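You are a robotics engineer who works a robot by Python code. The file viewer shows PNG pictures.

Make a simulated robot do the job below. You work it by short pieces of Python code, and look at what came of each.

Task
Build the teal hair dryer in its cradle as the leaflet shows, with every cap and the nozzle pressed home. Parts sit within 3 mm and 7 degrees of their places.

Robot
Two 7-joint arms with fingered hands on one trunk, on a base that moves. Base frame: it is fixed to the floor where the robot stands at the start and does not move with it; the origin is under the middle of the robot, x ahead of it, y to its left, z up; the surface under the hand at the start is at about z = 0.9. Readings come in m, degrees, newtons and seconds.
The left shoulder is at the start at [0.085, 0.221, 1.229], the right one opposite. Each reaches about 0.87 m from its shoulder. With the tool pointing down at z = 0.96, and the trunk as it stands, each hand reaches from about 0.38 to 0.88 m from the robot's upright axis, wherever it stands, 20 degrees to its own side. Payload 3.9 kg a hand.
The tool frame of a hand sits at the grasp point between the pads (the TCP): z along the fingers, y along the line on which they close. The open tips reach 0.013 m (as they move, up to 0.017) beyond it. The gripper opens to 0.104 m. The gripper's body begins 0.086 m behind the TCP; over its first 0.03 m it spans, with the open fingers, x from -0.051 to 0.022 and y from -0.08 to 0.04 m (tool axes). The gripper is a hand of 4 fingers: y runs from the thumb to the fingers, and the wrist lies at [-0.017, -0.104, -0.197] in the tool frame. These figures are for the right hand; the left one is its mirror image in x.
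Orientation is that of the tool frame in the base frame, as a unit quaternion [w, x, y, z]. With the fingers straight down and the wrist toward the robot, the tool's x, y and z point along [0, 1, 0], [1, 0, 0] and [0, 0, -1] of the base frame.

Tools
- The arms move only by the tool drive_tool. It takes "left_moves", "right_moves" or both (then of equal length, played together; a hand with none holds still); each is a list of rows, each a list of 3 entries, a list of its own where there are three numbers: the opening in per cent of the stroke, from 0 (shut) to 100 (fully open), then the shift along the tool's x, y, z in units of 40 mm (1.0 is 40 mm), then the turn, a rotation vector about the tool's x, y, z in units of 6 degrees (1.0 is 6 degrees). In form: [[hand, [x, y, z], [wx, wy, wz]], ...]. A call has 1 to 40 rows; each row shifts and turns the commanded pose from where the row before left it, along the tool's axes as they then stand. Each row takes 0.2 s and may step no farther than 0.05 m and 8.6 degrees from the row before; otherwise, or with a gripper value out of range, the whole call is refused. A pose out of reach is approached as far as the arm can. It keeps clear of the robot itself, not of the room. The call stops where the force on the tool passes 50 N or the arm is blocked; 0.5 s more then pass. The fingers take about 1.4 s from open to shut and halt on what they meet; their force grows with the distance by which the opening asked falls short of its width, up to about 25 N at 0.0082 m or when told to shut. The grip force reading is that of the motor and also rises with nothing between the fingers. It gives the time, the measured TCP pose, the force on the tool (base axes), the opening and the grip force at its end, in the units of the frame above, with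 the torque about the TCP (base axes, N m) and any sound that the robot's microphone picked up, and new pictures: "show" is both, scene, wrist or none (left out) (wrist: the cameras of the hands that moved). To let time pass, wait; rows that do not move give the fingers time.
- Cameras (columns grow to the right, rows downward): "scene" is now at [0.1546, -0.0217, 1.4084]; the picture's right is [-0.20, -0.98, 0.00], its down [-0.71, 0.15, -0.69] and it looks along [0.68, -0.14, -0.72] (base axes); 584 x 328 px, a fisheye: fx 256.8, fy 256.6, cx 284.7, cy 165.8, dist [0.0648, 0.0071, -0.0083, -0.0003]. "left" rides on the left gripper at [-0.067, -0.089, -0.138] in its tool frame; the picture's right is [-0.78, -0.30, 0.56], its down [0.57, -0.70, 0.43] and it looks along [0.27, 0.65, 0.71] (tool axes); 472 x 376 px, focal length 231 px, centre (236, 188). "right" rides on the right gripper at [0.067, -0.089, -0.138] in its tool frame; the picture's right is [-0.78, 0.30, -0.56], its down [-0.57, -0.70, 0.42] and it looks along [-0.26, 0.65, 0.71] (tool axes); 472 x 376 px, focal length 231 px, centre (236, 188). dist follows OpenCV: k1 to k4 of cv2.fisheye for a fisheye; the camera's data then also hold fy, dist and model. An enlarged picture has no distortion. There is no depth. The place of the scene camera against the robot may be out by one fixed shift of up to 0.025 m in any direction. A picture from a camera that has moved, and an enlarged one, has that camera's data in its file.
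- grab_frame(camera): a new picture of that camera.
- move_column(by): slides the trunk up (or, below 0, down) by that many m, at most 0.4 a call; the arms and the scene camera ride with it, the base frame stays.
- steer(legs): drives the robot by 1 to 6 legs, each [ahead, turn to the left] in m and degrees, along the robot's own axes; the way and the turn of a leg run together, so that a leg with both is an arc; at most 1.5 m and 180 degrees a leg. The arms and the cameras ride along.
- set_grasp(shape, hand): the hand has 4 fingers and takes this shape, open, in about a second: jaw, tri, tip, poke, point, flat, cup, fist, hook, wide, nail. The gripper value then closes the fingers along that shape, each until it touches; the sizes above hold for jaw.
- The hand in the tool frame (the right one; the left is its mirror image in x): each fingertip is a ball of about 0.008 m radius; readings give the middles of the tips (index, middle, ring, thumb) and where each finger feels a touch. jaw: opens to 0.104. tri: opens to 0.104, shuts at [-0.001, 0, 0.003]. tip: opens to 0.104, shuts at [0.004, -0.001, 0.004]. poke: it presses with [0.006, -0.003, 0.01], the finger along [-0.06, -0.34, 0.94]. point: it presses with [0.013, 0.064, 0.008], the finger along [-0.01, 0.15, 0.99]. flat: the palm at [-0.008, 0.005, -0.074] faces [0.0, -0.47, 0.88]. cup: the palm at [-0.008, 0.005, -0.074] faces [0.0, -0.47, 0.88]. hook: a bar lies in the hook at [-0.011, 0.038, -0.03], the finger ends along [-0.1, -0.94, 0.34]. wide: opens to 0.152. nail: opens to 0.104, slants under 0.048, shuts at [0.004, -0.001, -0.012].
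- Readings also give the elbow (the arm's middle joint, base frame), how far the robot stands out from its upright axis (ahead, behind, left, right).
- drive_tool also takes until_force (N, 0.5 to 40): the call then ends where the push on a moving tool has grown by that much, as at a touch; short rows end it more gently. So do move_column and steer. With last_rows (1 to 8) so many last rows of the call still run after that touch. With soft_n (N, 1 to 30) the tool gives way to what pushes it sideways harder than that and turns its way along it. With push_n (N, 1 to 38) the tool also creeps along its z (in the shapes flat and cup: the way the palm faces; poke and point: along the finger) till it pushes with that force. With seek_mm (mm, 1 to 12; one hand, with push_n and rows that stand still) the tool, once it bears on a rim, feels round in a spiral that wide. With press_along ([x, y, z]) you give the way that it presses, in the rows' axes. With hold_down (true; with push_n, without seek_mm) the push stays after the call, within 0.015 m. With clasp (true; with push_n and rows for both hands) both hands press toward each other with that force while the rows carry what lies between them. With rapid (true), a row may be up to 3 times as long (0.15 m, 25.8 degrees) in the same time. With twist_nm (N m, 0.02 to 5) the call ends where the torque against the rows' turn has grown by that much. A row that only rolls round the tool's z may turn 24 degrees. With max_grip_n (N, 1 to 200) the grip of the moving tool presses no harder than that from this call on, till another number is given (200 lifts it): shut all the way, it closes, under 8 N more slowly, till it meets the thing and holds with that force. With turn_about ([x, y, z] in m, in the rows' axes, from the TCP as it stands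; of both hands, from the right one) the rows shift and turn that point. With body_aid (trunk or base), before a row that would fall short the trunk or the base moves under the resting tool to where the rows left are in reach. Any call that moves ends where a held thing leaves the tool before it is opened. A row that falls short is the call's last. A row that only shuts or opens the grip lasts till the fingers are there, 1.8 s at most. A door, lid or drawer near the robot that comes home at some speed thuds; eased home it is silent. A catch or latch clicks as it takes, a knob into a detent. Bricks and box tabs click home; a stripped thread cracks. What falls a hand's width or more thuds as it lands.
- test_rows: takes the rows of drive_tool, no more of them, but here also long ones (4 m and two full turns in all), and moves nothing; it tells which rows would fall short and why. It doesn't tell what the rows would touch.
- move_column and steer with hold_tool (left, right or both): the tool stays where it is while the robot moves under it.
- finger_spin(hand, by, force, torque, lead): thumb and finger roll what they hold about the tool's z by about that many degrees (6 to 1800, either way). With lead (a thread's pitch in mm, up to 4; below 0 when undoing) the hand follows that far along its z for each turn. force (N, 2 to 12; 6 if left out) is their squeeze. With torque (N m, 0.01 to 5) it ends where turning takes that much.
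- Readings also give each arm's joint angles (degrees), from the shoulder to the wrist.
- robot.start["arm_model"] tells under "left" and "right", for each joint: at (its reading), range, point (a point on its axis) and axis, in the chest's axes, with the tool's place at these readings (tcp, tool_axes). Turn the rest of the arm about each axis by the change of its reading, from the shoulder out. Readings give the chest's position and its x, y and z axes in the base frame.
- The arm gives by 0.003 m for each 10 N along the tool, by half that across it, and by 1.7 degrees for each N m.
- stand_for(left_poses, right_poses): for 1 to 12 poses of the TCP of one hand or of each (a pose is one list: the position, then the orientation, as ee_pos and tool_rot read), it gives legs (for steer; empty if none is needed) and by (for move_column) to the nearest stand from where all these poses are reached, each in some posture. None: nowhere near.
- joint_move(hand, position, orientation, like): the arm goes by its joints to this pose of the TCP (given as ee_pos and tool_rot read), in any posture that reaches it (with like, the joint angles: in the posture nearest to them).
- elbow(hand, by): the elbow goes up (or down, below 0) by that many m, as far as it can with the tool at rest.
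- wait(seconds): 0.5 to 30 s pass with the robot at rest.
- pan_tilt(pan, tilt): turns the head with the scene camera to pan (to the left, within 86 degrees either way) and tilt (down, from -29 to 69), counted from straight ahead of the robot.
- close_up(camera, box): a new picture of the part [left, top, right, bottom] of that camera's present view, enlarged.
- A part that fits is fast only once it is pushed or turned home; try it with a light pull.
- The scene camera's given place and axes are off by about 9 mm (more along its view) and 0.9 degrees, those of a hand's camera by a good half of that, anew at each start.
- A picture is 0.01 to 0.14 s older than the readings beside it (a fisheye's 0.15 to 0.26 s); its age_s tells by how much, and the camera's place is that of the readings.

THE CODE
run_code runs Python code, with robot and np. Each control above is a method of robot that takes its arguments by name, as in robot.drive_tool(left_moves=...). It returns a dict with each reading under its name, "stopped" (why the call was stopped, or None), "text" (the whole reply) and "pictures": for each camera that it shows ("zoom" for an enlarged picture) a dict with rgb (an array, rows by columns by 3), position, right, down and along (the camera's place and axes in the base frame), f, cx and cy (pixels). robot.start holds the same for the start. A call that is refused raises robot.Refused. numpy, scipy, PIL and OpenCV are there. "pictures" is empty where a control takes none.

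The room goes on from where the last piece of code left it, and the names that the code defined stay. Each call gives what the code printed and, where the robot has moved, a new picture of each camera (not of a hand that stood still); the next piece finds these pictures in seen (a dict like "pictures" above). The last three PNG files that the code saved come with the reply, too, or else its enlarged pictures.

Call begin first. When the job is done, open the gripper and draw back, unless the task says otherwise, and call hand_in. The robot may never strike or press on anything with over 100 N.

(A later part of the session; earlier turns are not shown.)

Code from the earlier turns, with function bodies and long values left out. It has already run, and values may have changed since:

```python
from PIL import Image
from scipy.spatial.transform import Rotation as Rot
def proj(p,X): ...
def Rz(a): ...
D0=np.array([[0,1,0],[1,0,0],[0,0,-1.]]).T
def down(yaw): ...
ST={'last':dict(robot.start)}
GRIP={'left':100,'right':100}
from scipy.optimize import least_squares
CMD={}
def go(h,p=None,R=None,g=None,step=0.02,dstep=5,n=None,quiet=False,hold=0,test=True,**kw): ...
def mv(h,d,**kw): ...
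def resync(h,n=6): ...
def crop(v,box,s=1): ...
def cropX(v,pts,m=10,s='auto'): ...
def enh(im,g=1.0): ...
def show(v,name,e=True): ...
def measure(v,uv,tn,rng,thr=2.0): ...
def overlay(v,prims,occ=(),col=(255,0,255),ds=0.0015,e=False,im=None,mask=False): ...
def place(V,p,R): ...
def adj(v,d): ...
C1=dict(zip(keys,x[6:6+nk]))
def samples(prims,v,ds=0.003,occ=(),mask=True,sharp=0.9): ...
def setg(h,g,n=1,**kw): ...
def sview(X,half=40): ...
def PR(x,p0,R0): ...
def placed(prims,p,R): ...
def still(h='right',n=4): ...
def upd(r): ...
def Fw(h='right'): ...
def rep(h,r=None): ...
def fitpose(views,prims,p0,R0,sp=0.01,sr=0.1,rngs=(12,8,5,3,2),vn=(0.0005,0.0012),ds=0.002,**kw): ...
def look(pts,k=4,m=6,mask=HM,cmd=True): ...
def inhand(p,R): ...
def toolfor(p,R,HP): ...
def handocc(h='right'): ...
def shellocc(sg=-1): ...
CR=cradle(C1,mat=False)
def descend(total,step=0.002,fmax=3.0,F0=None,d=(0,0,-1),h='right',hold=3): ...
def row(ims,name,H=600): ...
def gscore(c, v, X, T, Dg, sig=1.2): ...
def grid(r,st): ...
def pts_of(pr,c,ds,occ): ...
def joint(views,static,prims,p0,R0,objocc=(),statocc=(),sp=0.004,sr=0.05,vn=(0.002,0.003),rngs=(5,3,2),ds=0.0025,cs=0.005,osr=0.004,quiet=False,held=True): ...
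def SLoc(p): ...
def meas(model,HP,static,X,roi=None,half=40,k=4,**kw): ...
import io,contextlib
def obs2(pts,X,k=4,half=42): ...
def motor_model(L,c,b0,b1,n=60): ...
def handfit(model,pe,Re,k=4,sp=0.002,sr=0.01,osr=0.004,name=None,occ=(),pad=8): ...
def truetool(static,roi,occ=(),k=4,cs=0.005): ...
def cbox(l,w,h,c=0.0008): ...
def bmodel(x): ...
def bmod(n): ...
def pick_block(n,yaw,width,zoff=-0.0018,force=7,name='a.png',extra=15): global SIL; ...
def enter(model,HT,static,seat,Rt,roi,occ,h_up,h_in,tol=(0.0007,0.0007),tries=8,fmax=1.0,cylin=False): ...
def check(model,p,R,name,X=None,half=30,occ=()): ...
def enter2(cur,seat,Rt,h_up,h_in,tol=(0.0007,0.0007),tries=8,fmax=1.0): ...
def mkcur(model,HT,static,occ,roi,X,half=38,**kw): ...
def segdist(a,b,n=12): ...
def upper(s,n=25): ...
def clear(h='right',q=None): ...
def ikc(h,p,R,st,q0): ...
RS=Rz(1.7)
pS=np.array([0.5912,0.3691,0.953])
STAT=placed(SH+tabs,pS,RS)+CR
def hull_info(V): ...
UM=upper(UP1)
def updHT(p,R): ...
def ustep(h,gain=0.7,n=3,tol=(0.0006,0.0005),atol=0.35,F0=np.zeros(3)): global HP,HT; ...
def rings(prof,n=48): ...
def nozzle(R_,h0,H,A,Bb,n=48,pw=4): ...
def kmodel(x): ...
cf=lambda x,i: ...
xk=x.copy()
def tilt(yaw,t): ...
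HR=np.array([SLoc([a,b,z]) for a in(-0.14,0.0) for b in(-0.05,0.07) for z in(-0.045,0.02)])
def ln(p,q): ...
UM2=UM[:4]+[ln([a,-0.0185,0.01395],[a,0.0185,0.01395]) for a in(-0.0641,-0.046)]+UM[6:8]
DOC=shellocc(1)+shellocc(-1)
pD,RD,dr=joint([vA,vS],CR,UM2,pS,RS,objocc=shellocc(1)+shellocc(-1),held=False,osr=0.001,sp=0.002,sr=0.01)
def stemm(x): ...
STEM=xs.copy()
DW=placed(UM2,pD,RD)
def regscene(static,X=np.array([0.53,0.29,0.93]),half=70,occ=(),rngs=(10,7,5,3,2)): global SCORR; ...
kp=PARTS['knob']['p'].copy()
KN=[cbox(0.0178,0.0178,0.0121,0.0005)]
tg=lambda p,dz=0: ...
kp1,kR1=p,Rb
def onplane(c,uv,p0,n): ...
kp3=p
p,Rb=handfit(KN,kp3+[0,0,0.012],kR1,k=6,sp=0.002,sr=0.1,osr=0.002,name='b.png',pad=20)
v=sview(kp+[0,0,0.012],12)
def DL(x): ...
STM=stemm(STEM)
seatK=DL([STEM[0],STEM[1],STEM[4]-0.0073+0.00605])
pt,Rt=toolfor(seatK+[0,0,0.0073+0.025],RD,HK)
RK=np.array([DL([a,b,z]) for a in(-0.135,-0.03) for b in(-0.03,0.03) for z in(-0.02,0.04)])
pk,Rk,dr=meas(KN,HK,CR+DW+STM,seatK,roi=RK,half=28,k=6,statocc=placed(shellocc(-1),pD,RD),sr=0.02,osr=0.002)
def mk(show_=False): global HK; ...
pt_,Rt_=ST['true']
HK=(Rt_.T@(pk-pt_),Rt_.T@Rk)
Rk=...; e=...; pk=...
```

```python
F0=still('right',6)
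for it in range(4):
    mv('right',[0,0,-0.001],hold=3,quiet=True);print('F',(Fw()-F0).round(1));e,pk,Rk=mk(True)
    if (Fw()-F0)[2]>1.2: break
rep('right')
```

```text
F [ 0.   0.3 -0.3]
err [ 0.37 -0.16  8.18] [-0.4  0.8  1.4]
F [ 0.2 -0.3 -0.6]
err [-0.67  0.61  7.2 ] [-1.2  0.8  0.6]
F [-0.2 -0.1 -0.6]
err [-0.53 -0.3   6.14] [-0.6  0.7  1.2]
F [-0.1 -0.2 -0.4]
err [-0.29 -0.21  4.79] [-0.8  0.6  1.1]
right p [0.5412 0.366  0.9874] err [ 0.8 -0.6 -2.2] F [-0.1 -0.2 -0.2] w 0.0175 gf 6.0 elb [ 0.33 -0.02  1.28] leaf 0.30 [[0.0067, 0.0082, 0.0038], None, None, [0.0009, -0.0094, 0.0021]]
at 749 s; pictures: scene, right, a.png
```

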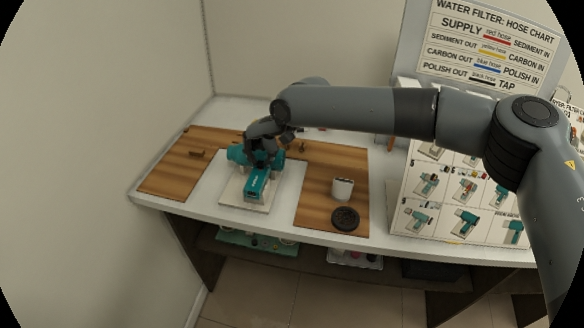

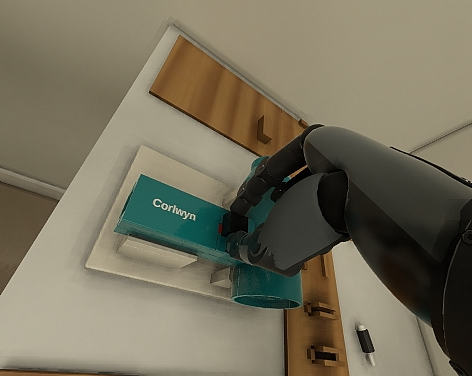

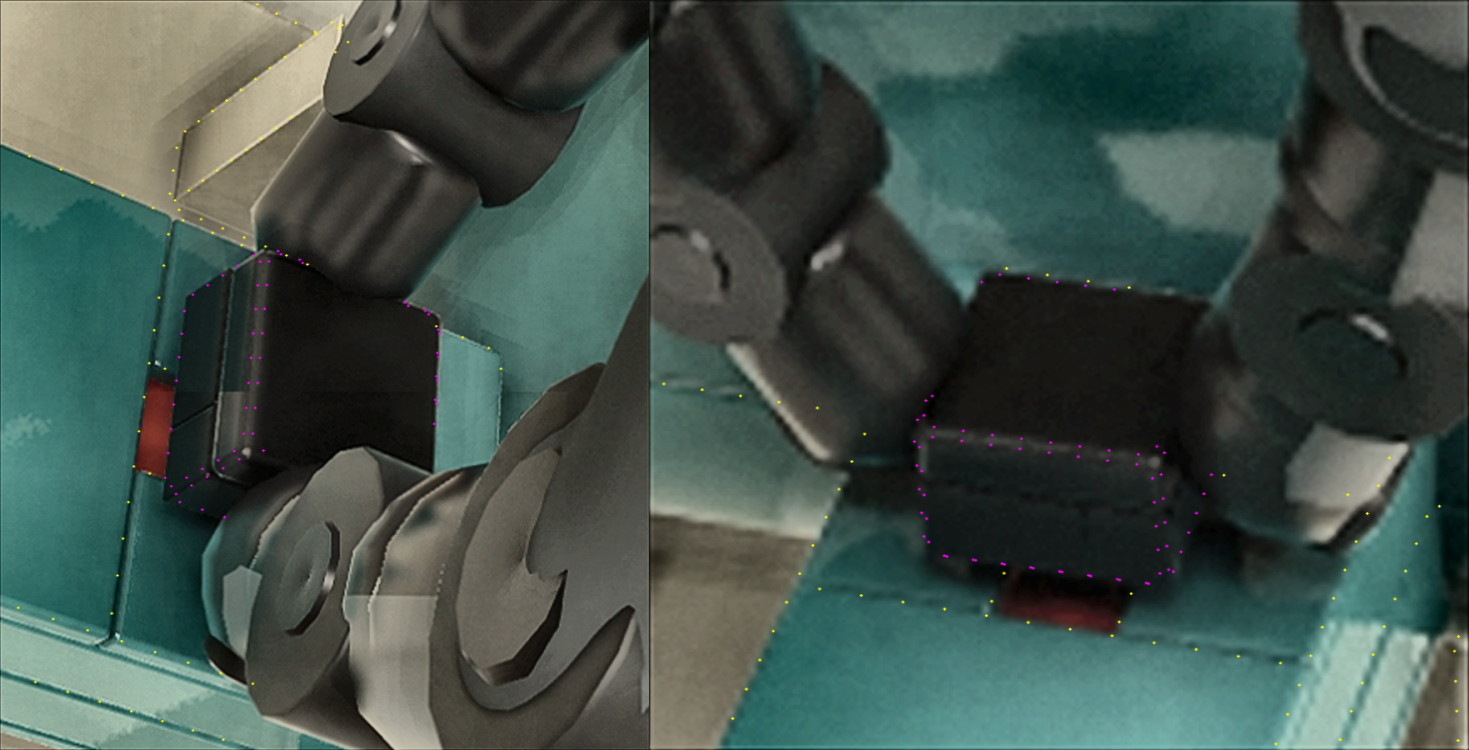

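```python
for it in range(7):
    mv('right',[0,0,-0.001],hold=3,quiet=True);F=Fw()-F0;print('F',F.round(1),ST['last'].get('right_touch'));e,pk,Rk=mk(True)
    if F[2]>2.5 or np.linalg.norm(F[:2])>2: break
rep('right')
```

```text
F [-0.3 -0.2 -0.1] [[0.0057, 0.0085, 0.0031], None, None, [0.001, -0.0093, 0.0021]]
err [-0.41 -0.18  3.86] [-0.8  0.6  1.2]
F [-0.1 -0.2 -0.1] [[0.0064, 0.0084, 0.0023], None, None, [0.001, -0.0086, 0.0019]]
err [-0.61 -0.87  3.31] [-1.   0.6  1.2]
F [ 0.1 -0.2 -0.2] [[0.0065, 0.0082, 0.003], None, None, [0.0011, -0.0095, 0.0019]]
err [-0.94  0.28  2.22] [-0.7  0.7  1.6]
F [-0.2 -0.2 -0.3] [[0.0063, 0.008, 0.0034], None, None, [0.0016, -0.0092, 0.0024]]
err [-0.86  0.34  2.24] [-1.3  0.8  1.2]
F [ 0.3 -0.1  0.4] [[0.0063, 0.008, 0.0027], None, None, [0.0019, -0.0101, 0.0029]]
err [-0.9   0.11  0.73] [-1.2  1.2  1. ]
F [0.1 0.1 2.1] [[0.0057, 0.008, 0.0041], None, None, [0.0013, -0.0099, 0.0035]]
err [-1.14 -0.38  0.9 ] [-1.6  1.3  0.3]
F [0.1 0.2 3.4] [[0.0062, 0.0073, 0.0039], None, None, [0.002, -0.0123, 0.0049]]
err [-1.07 -0.29  0.78] [-1.7  1.6  0.3]
right p [0.5403 0.3668 0.9825] err [-0.1  0.2 -0.1] F [0.  0.2 3.6] w 0.0135 gf 6.2 elb [ 0.33 -0.02  1.28] leaf 0.30 [[0.0062, 0.0073, 0.0039], None, None, [0.002, -0.0123, 0.0049]]
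at 755 s; pictures: scene, right, a.png
```

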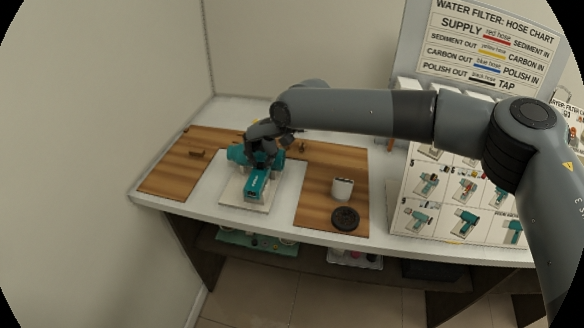

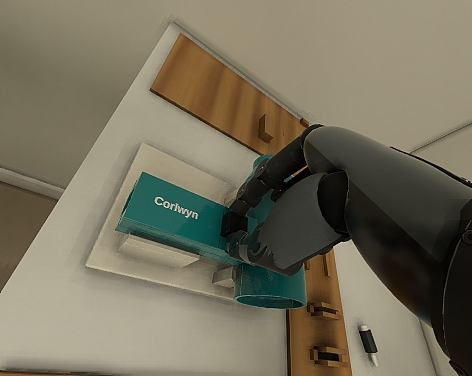

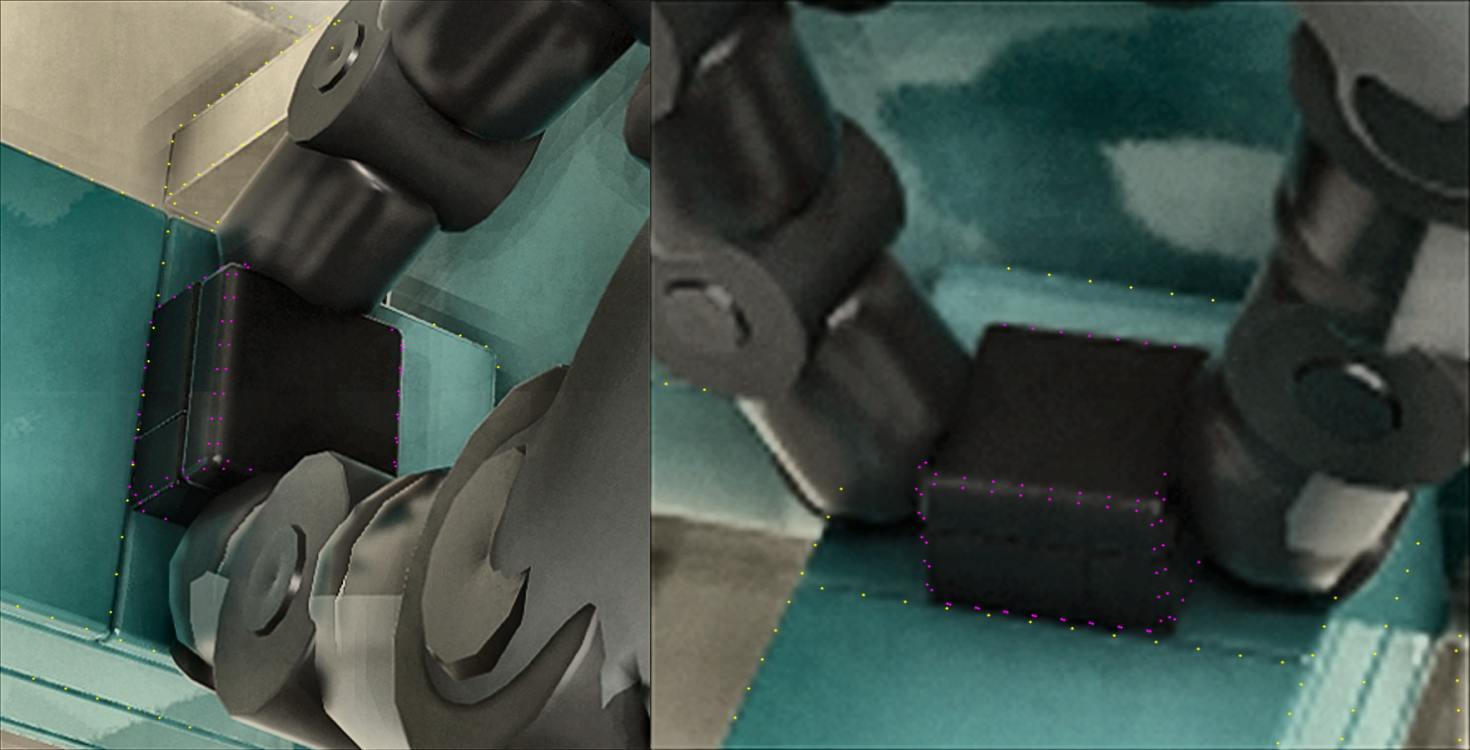

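```python
mv('right',[0,0,0.001],hold=2,quiet=True)
setg('right',30);still();rep('right')
mv('right',[0,0,0.06],step=0.008,quiet=True)
r=upd(robot.set_grasp(shape='poke',hand='right'));print(r['right_fingertips'],r['right_width']);GRIP['right']=100
def fixedfit(model,p0,R0,roi,X,half=28,k=6,static=None,osr=0.0015,sr=0.03,name=None,pts=None,occ=None):
    vs=obs2(roi,X,k=k,half=half)
    p,R,dr=joint(vs,CR+DW if static is None else static,model,p0,R0,objocc=model if occ is None else occ,statocc=placed(shellocc(-1),pD,RD),sr=sr,osr=osr,held=False,quiet=True)
    if name: dr(name,pts,H=700)
    return p,R
PK=np.array([seatK+[dx,dy,dz] for dx in(-0.02,0.02) for dy in(-0.02,0.02) for dz in(0,0.02)])
pk,Rk=fixedfit(KN,seatK+[-0.0005,0,0.0008],RD,RK,seatK,name='a.png',pts=PK);print(RD.T@(pk-seatK)*1000)
```

```text
right p [0.5406 0.3672 0.9826] err [ 0.2  0.6 -1. ] F [0.3 0.  0.2] w 0.0298 gf 0.0 elb [ 0.33 -0.02  1.27] leaf 0.29  
[[0.0061, -0.0059, 0.0011], [-0.0107, -0.0034, -0.0408], [-0.0308, -0.0073, -0.0485], [0.0174, 0.0023, -0.0338]] 0.0
 pose [0.5376 0.3686 0.9706] [0.76 1.35 2.78] sd [0.13 0.1  0.21] [0.39 0.39 0.29]
 tool-cmd [ 0.3  1.  -2.5] read-cmd [-0.3  0.3 -2.6] fk-cmd [-0.1  0.5 -1. ]
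[ 0.7873  1.1491 -1.5671]
at 762 s; pictures: scene, right, a.png
```

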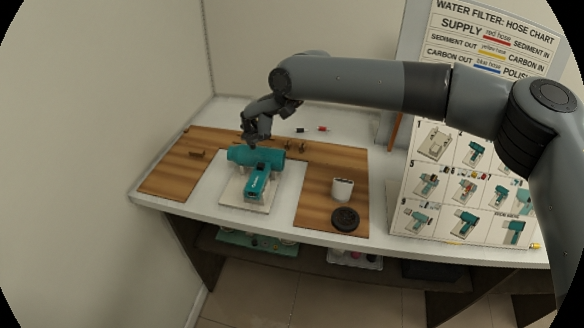

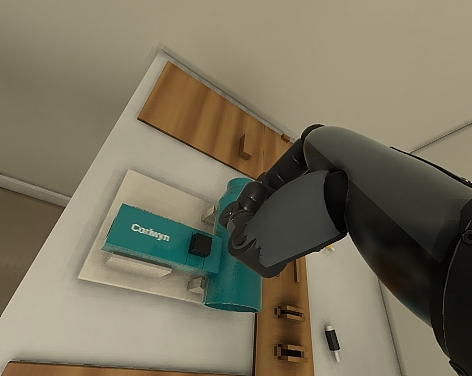

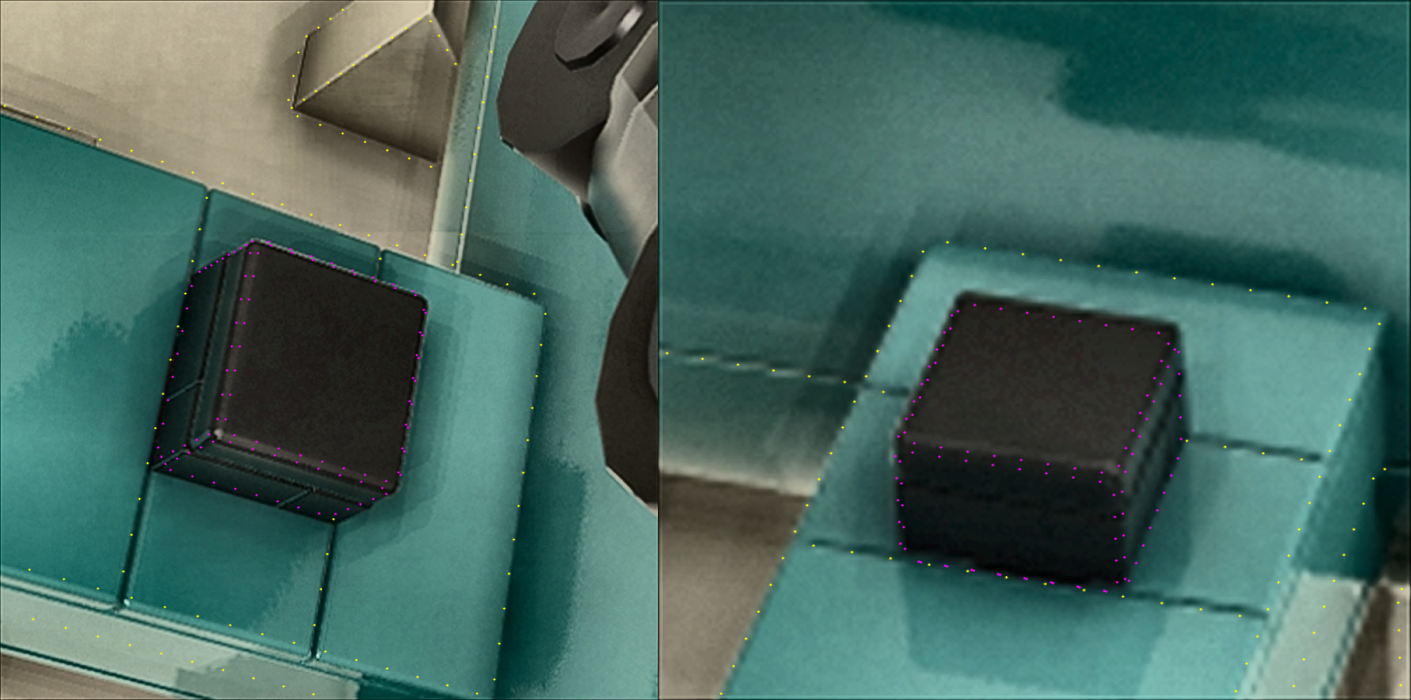

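```python
fdir=np.array([-0.06,-0.34,0.94]);fdir/=np.linalg.norm(fdir)
ax=np.cross(fdir,[0,0,1]);Rf=Rot.from_rotvec(ax/np.linalg.norm(ax)*np.arccos(fdir[2])*0.8).as_matrix()
Rp=down(78)@Rf;print(Rp@fdir)
tipc=np.array(ST['last']['right_fingertips'][0]);ktop=seatK+[0,0,0.0065]
ptg=ktop+[0,0,0.008]-Rp@tipc+[0,-0.0005,0.002]
go('right',ptg+[0,0,0.03],Rp,quiet=True);go('right',ptg+[0,0,0.004],step=0.008,hold=2);clear()
v=sview(seatK,14);show(v,'a.png')
pt,Rt=truetool(CR+DW,RK,occ=placed(shellocc(-1),pD,RD));print('tip',RD.T@(pt+Rt@tipc-ktop)*1000)
```

```text
[-0.0024 -0.0703 -0.9975]
right p [0.5445 0.3706 0.9936] err [ 0.5 -0.3 -1.4] F [ 0.   0.2 -0.1] w 0.0 gf 0.1 elb [ 0.34 -0.06  1.24] leaf 0.28  
 clearance: forearm 0.159 upper 0.278 [85.0, 37.0, -84.0, 79.0, 115.0, -27.0, -23.0]
tip [ 0.5452 -0.5959 12.2591]
at 765 s; pictures: scene, right, a.png
```

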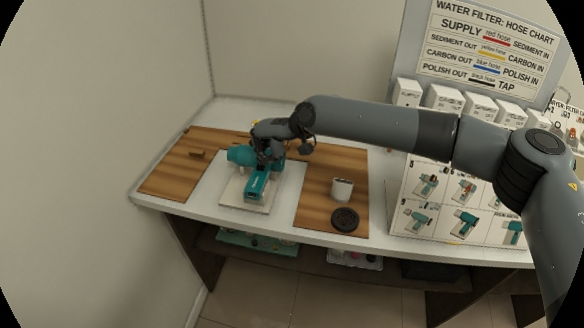

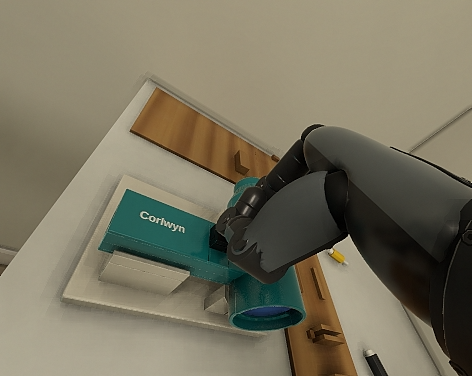

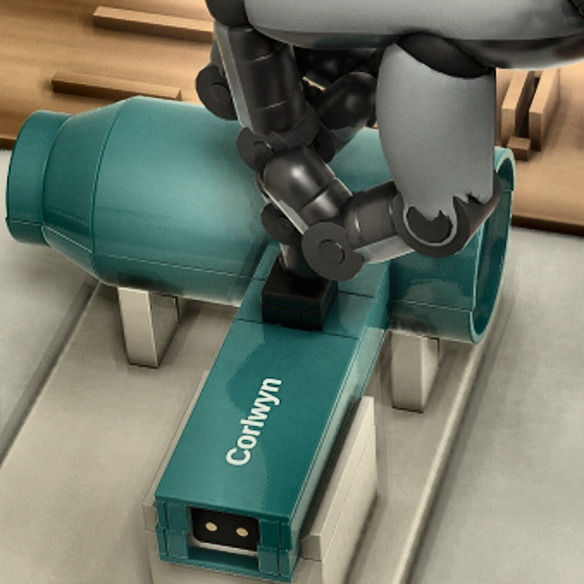

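```python
F0=still('right',6)
descend(0.013,0.001,fmax=13,F0=F0,hold=3)
print(ST['last'].get('right_touch'),ST['last']['right_fingertips'])
v=sview(seatK,14);show(v,'a.png')
```

```text
1.0 F [-0.  -0.3 -0.7] err [ 0.4  1.  -2.1] w 0.0
  2.0 F [-0.  -0.3  1.4] err [ 0.1 -0.9 -0.9] w 0.0
  3.0 F [ 0.2 -0.1  3. ] err [-1.2  1.6 -0.4] w 0.0
  4.0 F [0.7 0.8 2.3] err [-1.9  1.6  0.8] w 0.0
  5.0 F [0.6 0.1 3.6] err [-0.6  1.5  0.9] w 0.0
  6.0 F [0.1 0.7 4.5] err [-0.6  2.   1.6] w 0.0
  7.0 F [ 0.4 -0.2  6.3] err [-0.7  1.5  2.8] w 0.0
  8.0 F [0.4 0.8 7.6] err [-0.9  1.2  3.7] w 0.0
  9.0 F [1.3 2.5 9.1] err [-2.   2.9  3.7] w 0.0
  10.0 F [ 1.   3.4 10.4] err [-1.6  3.6  4. ] w 0.0
!! resync None [-0.0017  0.0037  0.005 ]
[]
  11.0 F [ 1.1  4.7 10.1] err [0. 0. 0.] w 0.0
  12.0 F [ 0.6  4.8 11.9] err [ 0.1 -0.   0.9] w 0.0
  13.0 F [ 0.8  5.3 11.5] err [ 0.1 -0.   1.9] w 0.0
[[0.0049, -0.0056, 0.0062], None, None, None] [[0.0052, -0.0048, 0.002], [-0.0106, -0.003, -0.0455], [-0.0305, -0.0077, -0.0536], [0.0064, -0.0034, -0.0398]]
at 780 s; pictures: scene, right, a.png
```

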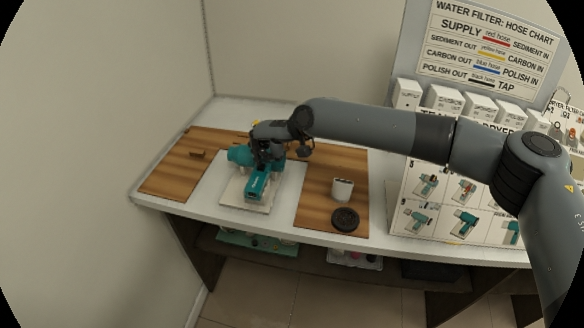

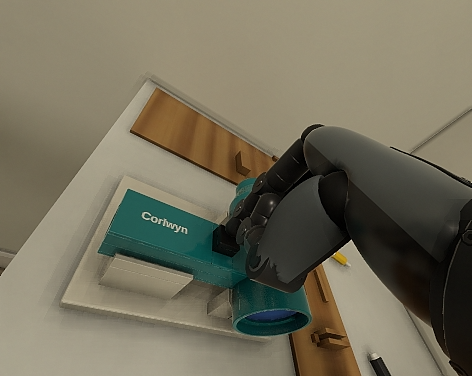

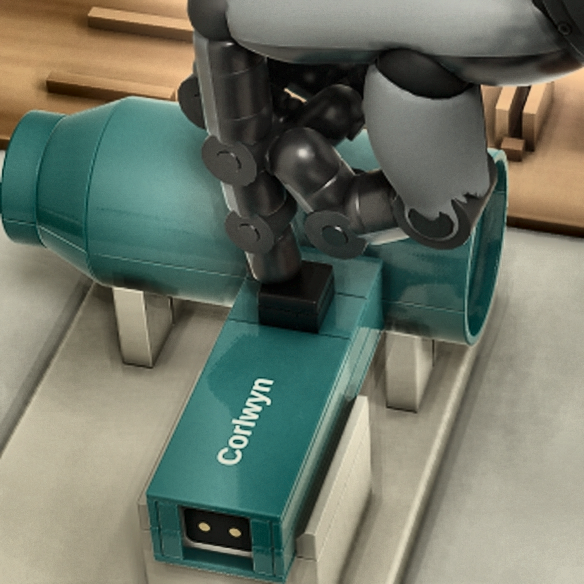

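```python
mv('right',[0,0,0.008],step=0.003,quiet=True);mv('right',[0,0,0.04],step=0.01,quiet=True);resync('right')
upd(robot.set_grasp(shape='tip',hand='right'));GRIP['right']=100
go('right',seatK+[0.003,0,0.04],down(78),hold=2)
def kmod():
    w=0.0089;h=0.00605;r=0.0012;V=[]
    for sx in(-1,1):
        for sy in(-1,1):
            V+=[[sx*w,sy*(w-0.0004),-h+0.0003],[sx*(w-0.0004),sy*w,-h+0.0003],[sx*(w-0.0003),sy*(w-0.0003),-h]]
            for a in(0,45,90):
                for b in(0,45,90):
                    V.append([sx*(w-r+r*np.cos(np.radians(a))*np.cos(np.radians(b))),sy*(w-r+r*np.cos(np.radians(a))*np.sin(np.radians(b))),h-r+r*np.sin(np.radians(a))])
    return np.unique(np.round(V,7),axis=0)
vA=look(HR,5,mask=None);vS=sview(SLoc([-0.05,0.01,0]),30)
pD,RD,dr=joint([vA,vS],CR,UM2,pD,RD,objocc=DOC+[place(cbox(0.019,0.019,0.013),[-0.055,0,0.02],np.eye(3))],held=False,osr=0.001,sp=0.002,sr=0.01)
vA2,vS2=ST['vv'];DW=placed(UM2,pD,RD);seatK=DL([STEM[0],STEM[1],STEM[4]-0.0073+0.00605])
SIL={0};KS=[cbox(0.0178,0.0178,0.0121,0.0006)]
pk,Rk,vv=fitpose([vA2,vS2],KS,seatK,RD,sp=0.002,sr=0.03,vn=(1e-5,1e-5),rngs=(5,3,2),ds=0.001);print(RD.T@(pk-seatK)*1000)
row([overlay(cropX(v,PK),placed(KS,pk,Rk),e=True,ds=0.001) for v in vv],'a.png',700);SIL=set()
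```

```text
!! resync None [ 0.0005 -0.0026 -0.0074]
[]
[0.5423 0.3719 1.0282] [0.0006 0.0007 0.0005] [0.1  0.06 0.1 ]
right p [0.541  0.3668 1.0124] err [ 1.1 -0.6  0.3] F [ 0.3  0.1 -0.4] w 0.0969 gf 0.2 elb [ 0.33 -0.02  1.28] leaf 0.30  
[('0s', 406, 439, 0.68), ('0o', 499, 608, 0.56), ('1s', 425, 447, 0.85), ('1o', 576, 729, 0.44)] cam [[0.7, -1.7, -1.2, 0.2, -0.1, -0.2], [1.4, 0.3, -0.3, 0.0, 0.0, 0.1]]
 pose [0.5913 0.3664 0.9521] [0.05 0.25 1.09] sd [0.08 0.08 0.15] [0.08 0.09 0.04]
 tool-cmd [ 1.3 -1.4 -0.7] read-cmd [ 1.1 -0.6  0.3] fk-cmd [ 0.8 -0.5  0.2]
n [89, 90] med [0.29, 0.37]
pose [0.5355 0.3659 0.9726] [ 0.12 -0.54  1.1 ] sd [0.13 0.1  0.22] [0.73 0.88 0.45]
[-0.7311  0.2927 -0.027 ]
at 796 s; pictures: scene, right, a.png
```

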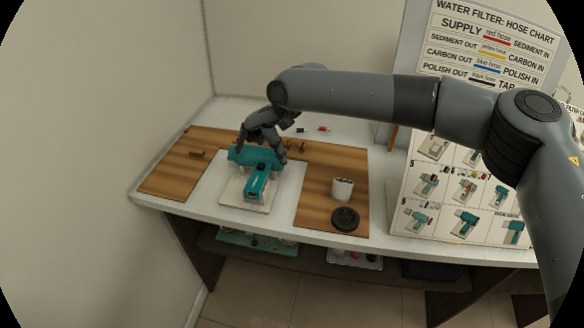

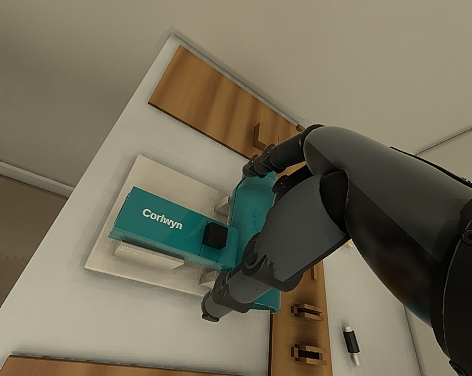

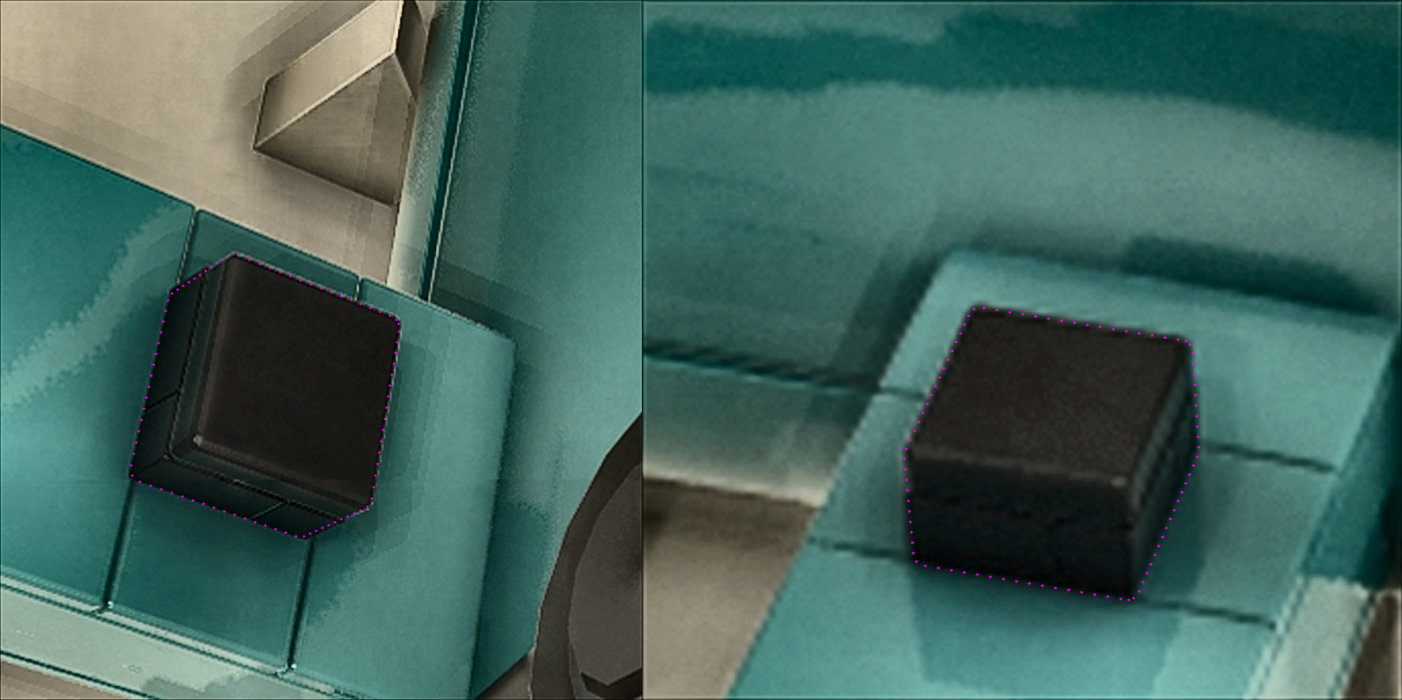

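```python
v=sview(np.array([0.53,0.29,0.93]),70);KM=kmodel(xk)
print([ (len(V),V.min(0).round(3),V.max(0).round(3)) for V in STAT[:64:6]])
print(C1)
row([overlay(crop(vA2,[0,0,9999,9999],'auto'),CR,handocc()[:-1]+placed(DOC,pD,RD),e=True),overlay(crop(vS2,[0,0,9999,9999],'auto'),CR,handocc()+placed(DOC,pD,RD),e=True)],'a.png',850)
Image.fromarray(overlay(crop(v,[0,0,9999,9999],1.8),CR+KM[1:]+[s_ for s_ in STAT],handocc()+placed(DOC,pD,RD),e=True,ds=0.004)).save('b.png')
```

```text
[(2, array([0.62 , 0.325, 0.953]), array([0.623, 0.446, 0.953])), (2, array([0.617, 0.391, 0.953]), array([0.618, 0.435, 0.953])), (2, array([0.613, 0.388, 0.953]), array([0.618, 0.388, 0.953])), (2, array([0.456, 0.384, 0.953]), array([0.559, 0.387, 0.953])), (2, array([0.558, 0.444, 0.953]), array([0.566, 0.464, 0.953])), (2, array([0.563, 0.344, 0.953]), array([0.564, 0.385, 0.953])), (2, array([0.563, 0.388, 0.953]), array([0.568, 0.388, 0.953])), (2, array([0.457, 0.349, 0.953]), array([0.56 , 0.352, 0.953])), (2, array([0.489, 0.351, 0.953]), array([0.49 , 0.381, 0.953])), (8, array([0.447, 0.324, 0.899]), array([0.632, 0.46 , 0.909])), (8, array([0.604, 0.338, 0.909]), array([0.626, 0.349, 0.943]))]
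{'u': np.float64(0.5912844429507442), 'v': np.float64(0.369149858774313), 'yaw': np.float64(0.030697897077392573), 'pa0': np.float64(-0.14132270120780502), 'pa1': np.float64(0.039175503461965265), 'pb0': np.float64(-0.040975258076030925), 'pb1': np.float64(0.09012537354169096), 'pz': np.float64(0.9088870255686148), 'bL': np.float64(0.061423100326247336), 'bR': np.float64(-0.02634573455608901), 't': np.float64(0.009669993268327466), 'hl': np.float64(0.033999242678092546), 'zt': np.float64(0.9425458076044794), 'hi': np.float64(0.012269377685629263), 'zf': np.float64(0.9222551443382825), 'ha0': np.float64(-0.12464028986577688), 'ha1': np.float64(-0.07002121418609548), 'hw': np.float64(0.025691524803322003), 'hz': np.float64(0.9387421037361606), 'wz': 0.9485, 'wi': np.float64(0.019793934893431887), 'ma0': np.float64(-0.15827464740213762), 'ma1': np.float64(0.07448274598708444), 'mbL': np.float64(0.180064032031125), 'mbLL': np.float64(0.335008056483325), 'mbR': np.float64(-0.1050331849777287), 'mz': np.float64(0.907886434335192), 'tz': np.float64(0.8991187440761901)}
at 799 s; pictures: a.png, b.png
```

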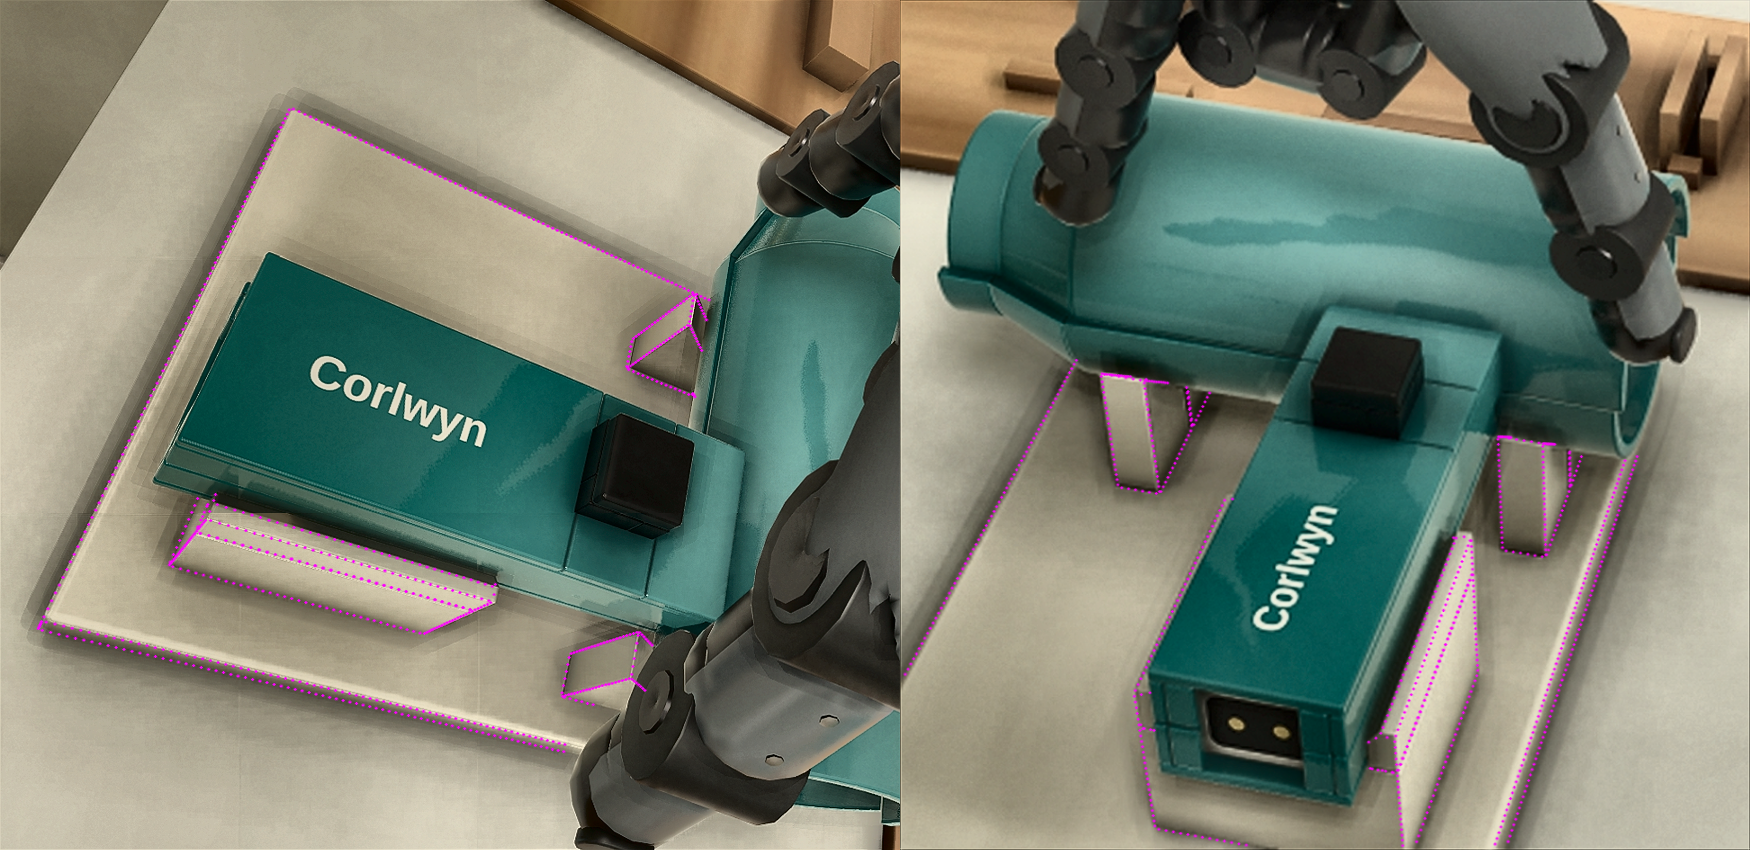

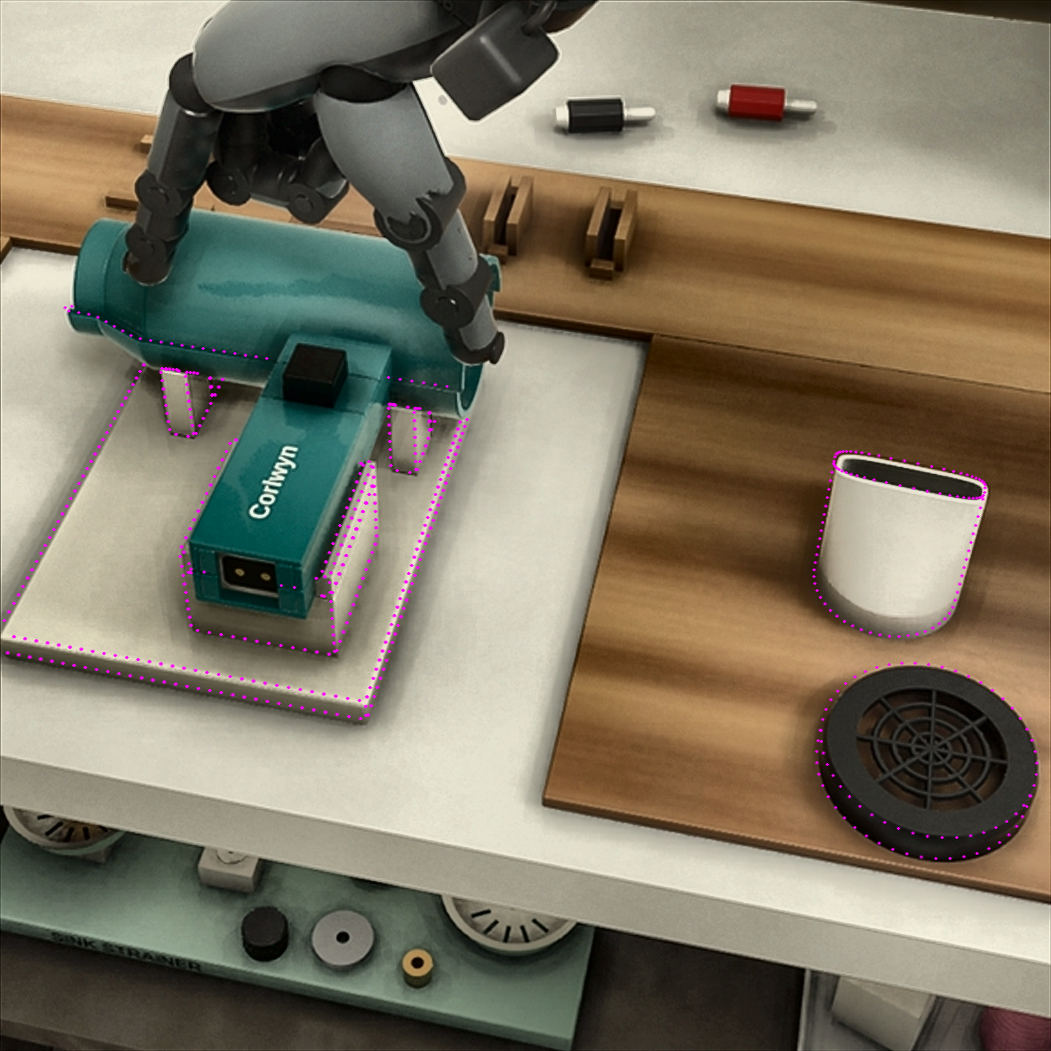

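```python
go('right',[0.54,0.29,1.03],down(78),hold=2,quiet=True)
vR=look(np.array([DL([a,b,z]) for a in(-0.14,0.035) for b in(-0.05,0.02) for z in(-0.035,0.035)]),5,mask=None)
show(crop(vR,[0,0,9999,9999],'auto'),'a.png')
v1=sview(DL([-0.02,0.09,0]),14);v2=sview(DL([-0.02,-0.03,0]),14);v3=sview(DL([-0.12,0,0]),14)
row([enh(v1['rgb']),enh(v2['rgb']),enh(v3['rgb'])],'b.png',580)
```

```text
at 812 s; pictures: scene, right, a.png, b.png
```

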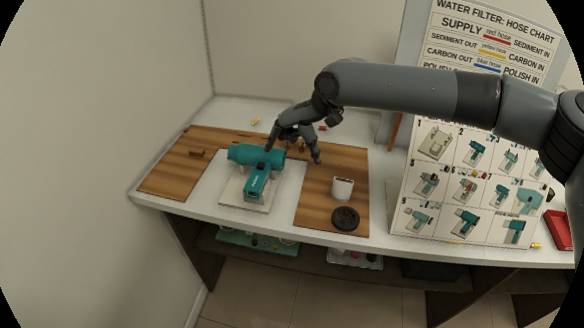

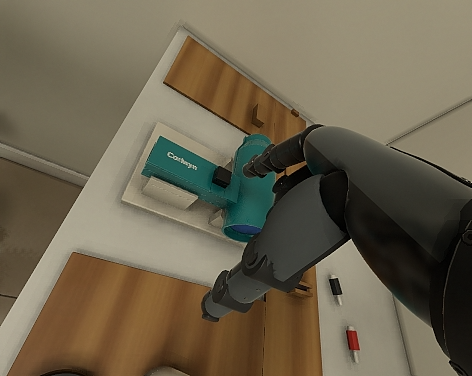

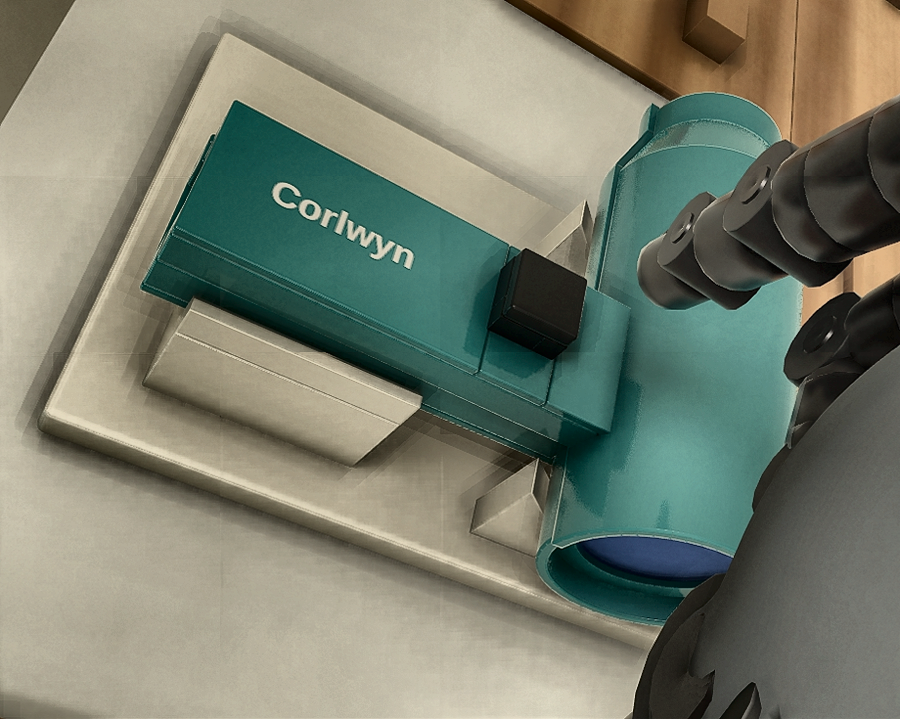

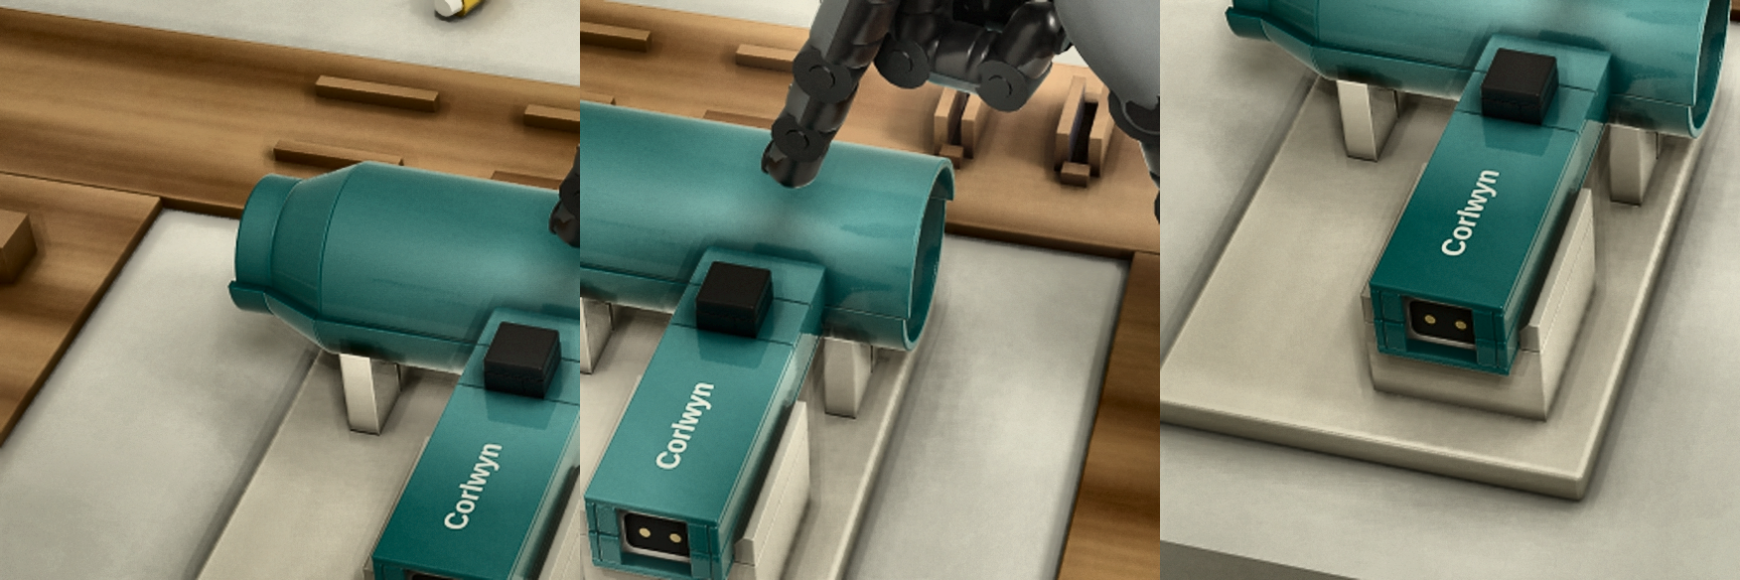

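```python
LM=[V*[1,1,-1] for V in UM[:4]]
KB=place(cbox(0.019,0.019,0.013),[-0.0555,0,0.02],np.eye(3))
def fit2(views,pU,RU,pL,RL,extra=(),rngs=(6,4,3,2),name=None,boxes=None,hos=None,sp=0.003):
    HO=hos or [handocc()[:-1] if v['cam']=='right' else handocc() for v in views]
    x=np.zeros(12+6*len(views));sg=np.r_[[sp,sp,0.001,0.01,0.01,0.03]*2,np.tile([0.002]*3+[0.003]*3,len(views))]
    def mods(x):
        a=PR(x[:6],pU,RU);b=PR(x[6:12],pL,RL);return [CR,placed(UM2,*a),placed(LM,*b)],a,b
    for k,v in enumerate(views):
        X,T=pts_of(CR,v,0.004,HO[k]+placed(DOC,pU,RU));Dg=grid(0.004,0.0005)
        if len(X)>20: sc=gscore(v,v,X,T,Dg)/len(X)-0.02*(Dg**2).sum(1)/0.004**2;x[12+6*k:15+6*k]=-Dg[sc.argmax()]
    for rng in rngs:
        M,a,b=mods(x);oU=placed(shellocc(1)+[KB],*a);oL=placed(shellocc(-1),*b);D=[]
        for k,v in enumerate(views):
            c=adj(v,x[12+6*k:18+6*k])
            for m,oc in enumerate([oU+oL,[oU[-1]],oU]):
                i,j,t,_=samples(M[m],c,0.002,HO[k]+oc+list(extra),mask=False);A=np.concatenate(M[m])
                if len(i)==0: continue
                X=A[i]*(1-t)+A[j]*t
                if m==2:
                    kk=(abs((X-b[0])@b[1][:,2])>0.001);i,j,t,X=i[kk],j[kk],t[kk],X[kk]
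                    if len(i)==0: continue
                uv=proj(c,X);tn=proj(c,X+1e-3*(A[j]-A[i]))-uv;tn/=np.linalg.norm(tn,axis=1,keepdims=True)+1e-12
                m_,nr,ok=measure(v,uv,tn,rng)
                if ok.any(): D.append((k,m,i[ok],j[ok],t[ok],m_[ok],nr[ok]))
        def parts(x):
            A=[np.concatenate(m) for m in mods(x)[0]]
            return [((proj(adj(views[k],x[12+6*k:18+6*k]),A[m][i]*(1-t)+A[m][j]*t)-m_)*nr).sum(1) for k,m,i,j,t,m_,nr in D]
        sc=max(rng/4,0.7)
        def f(x):
            e=np.concatenate(parts(x));return np.r_[np.sign(e)*np.sqrt(np.log1p((e/sc)**2))/2,x/sg]
        so=least_squares(f,x,x_scale='jac',max_nfev=15);x=so.x
    M,a,b=mods(x)
    print([(d[0],d[1],len(e),round(float(np.median(abs(e))),2)) for d,e in zip(D,parts(x))])
    p0=np.array([C1['u'],C1['v'],0.9525]);R0=Rz(np.degrees(C1['yaw']))
    for nm,(p,R) in(('U',a),('L',b)): print(nm,(R0.T@(p-p0)*1000).round(2),Rot.from_matrix(R0.T@R).as_euler('xyz',degrees=True).round(2))
    print('U-L at rear,nose,handle end',[(b[1].T@(place(np.array([P]),*a)[0]-place(np.array([P]),*b)[0])*1000).round(1) for P in([0,-0.045,0],[0,0.108,0],[-0.135,0,0])])
    vv=[adj(views[k],x[12+6*k:18+6*k]) for k in range(len(views))];ST['vv']=vv
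    if name:
        ims=[]
        for v,ho in zip(vv,HO):
            c=cropX(v,np.concatenate(M[1]+M[2]));im=overlay(c,M[1],ho+[oU[-1]],e=True,ds=0.002);ims.append(overlay(c,M[2],ho+oU,col=(255,255,0),im=im,ds=0.002))
        row(ims,name,620)
    return a,b
vS=sview(DL([-0.04,0.02,0]),48)
(pU,RU),(pL,RL)=fit2([vR,vS],pD,RD,pS-[0,0,0.0008],RS,name='a.png')
```

```text
[(0, 0, 663, 0.51), (0, 1, 360, 0.27), (0, 2, 173, 0.42), (1, 0, 706, 0.6), (1, 1, 481, 0.37), (1, 2, 219, 0.51)]
U [ 0.31 -3.37  0.15] [ 0.27 -0.   -1.19]
L [ 0.17 -0.59  0.18] [0.56 0.27 0.03]
U-L at rear,nose,handle end [array([-0.8, -2.8,  0.2]), array([ 2.4, -2.8, -0.5]), array([ 0.2,  0.1, -0.7])]
at 815 s; pictures: a.png
```

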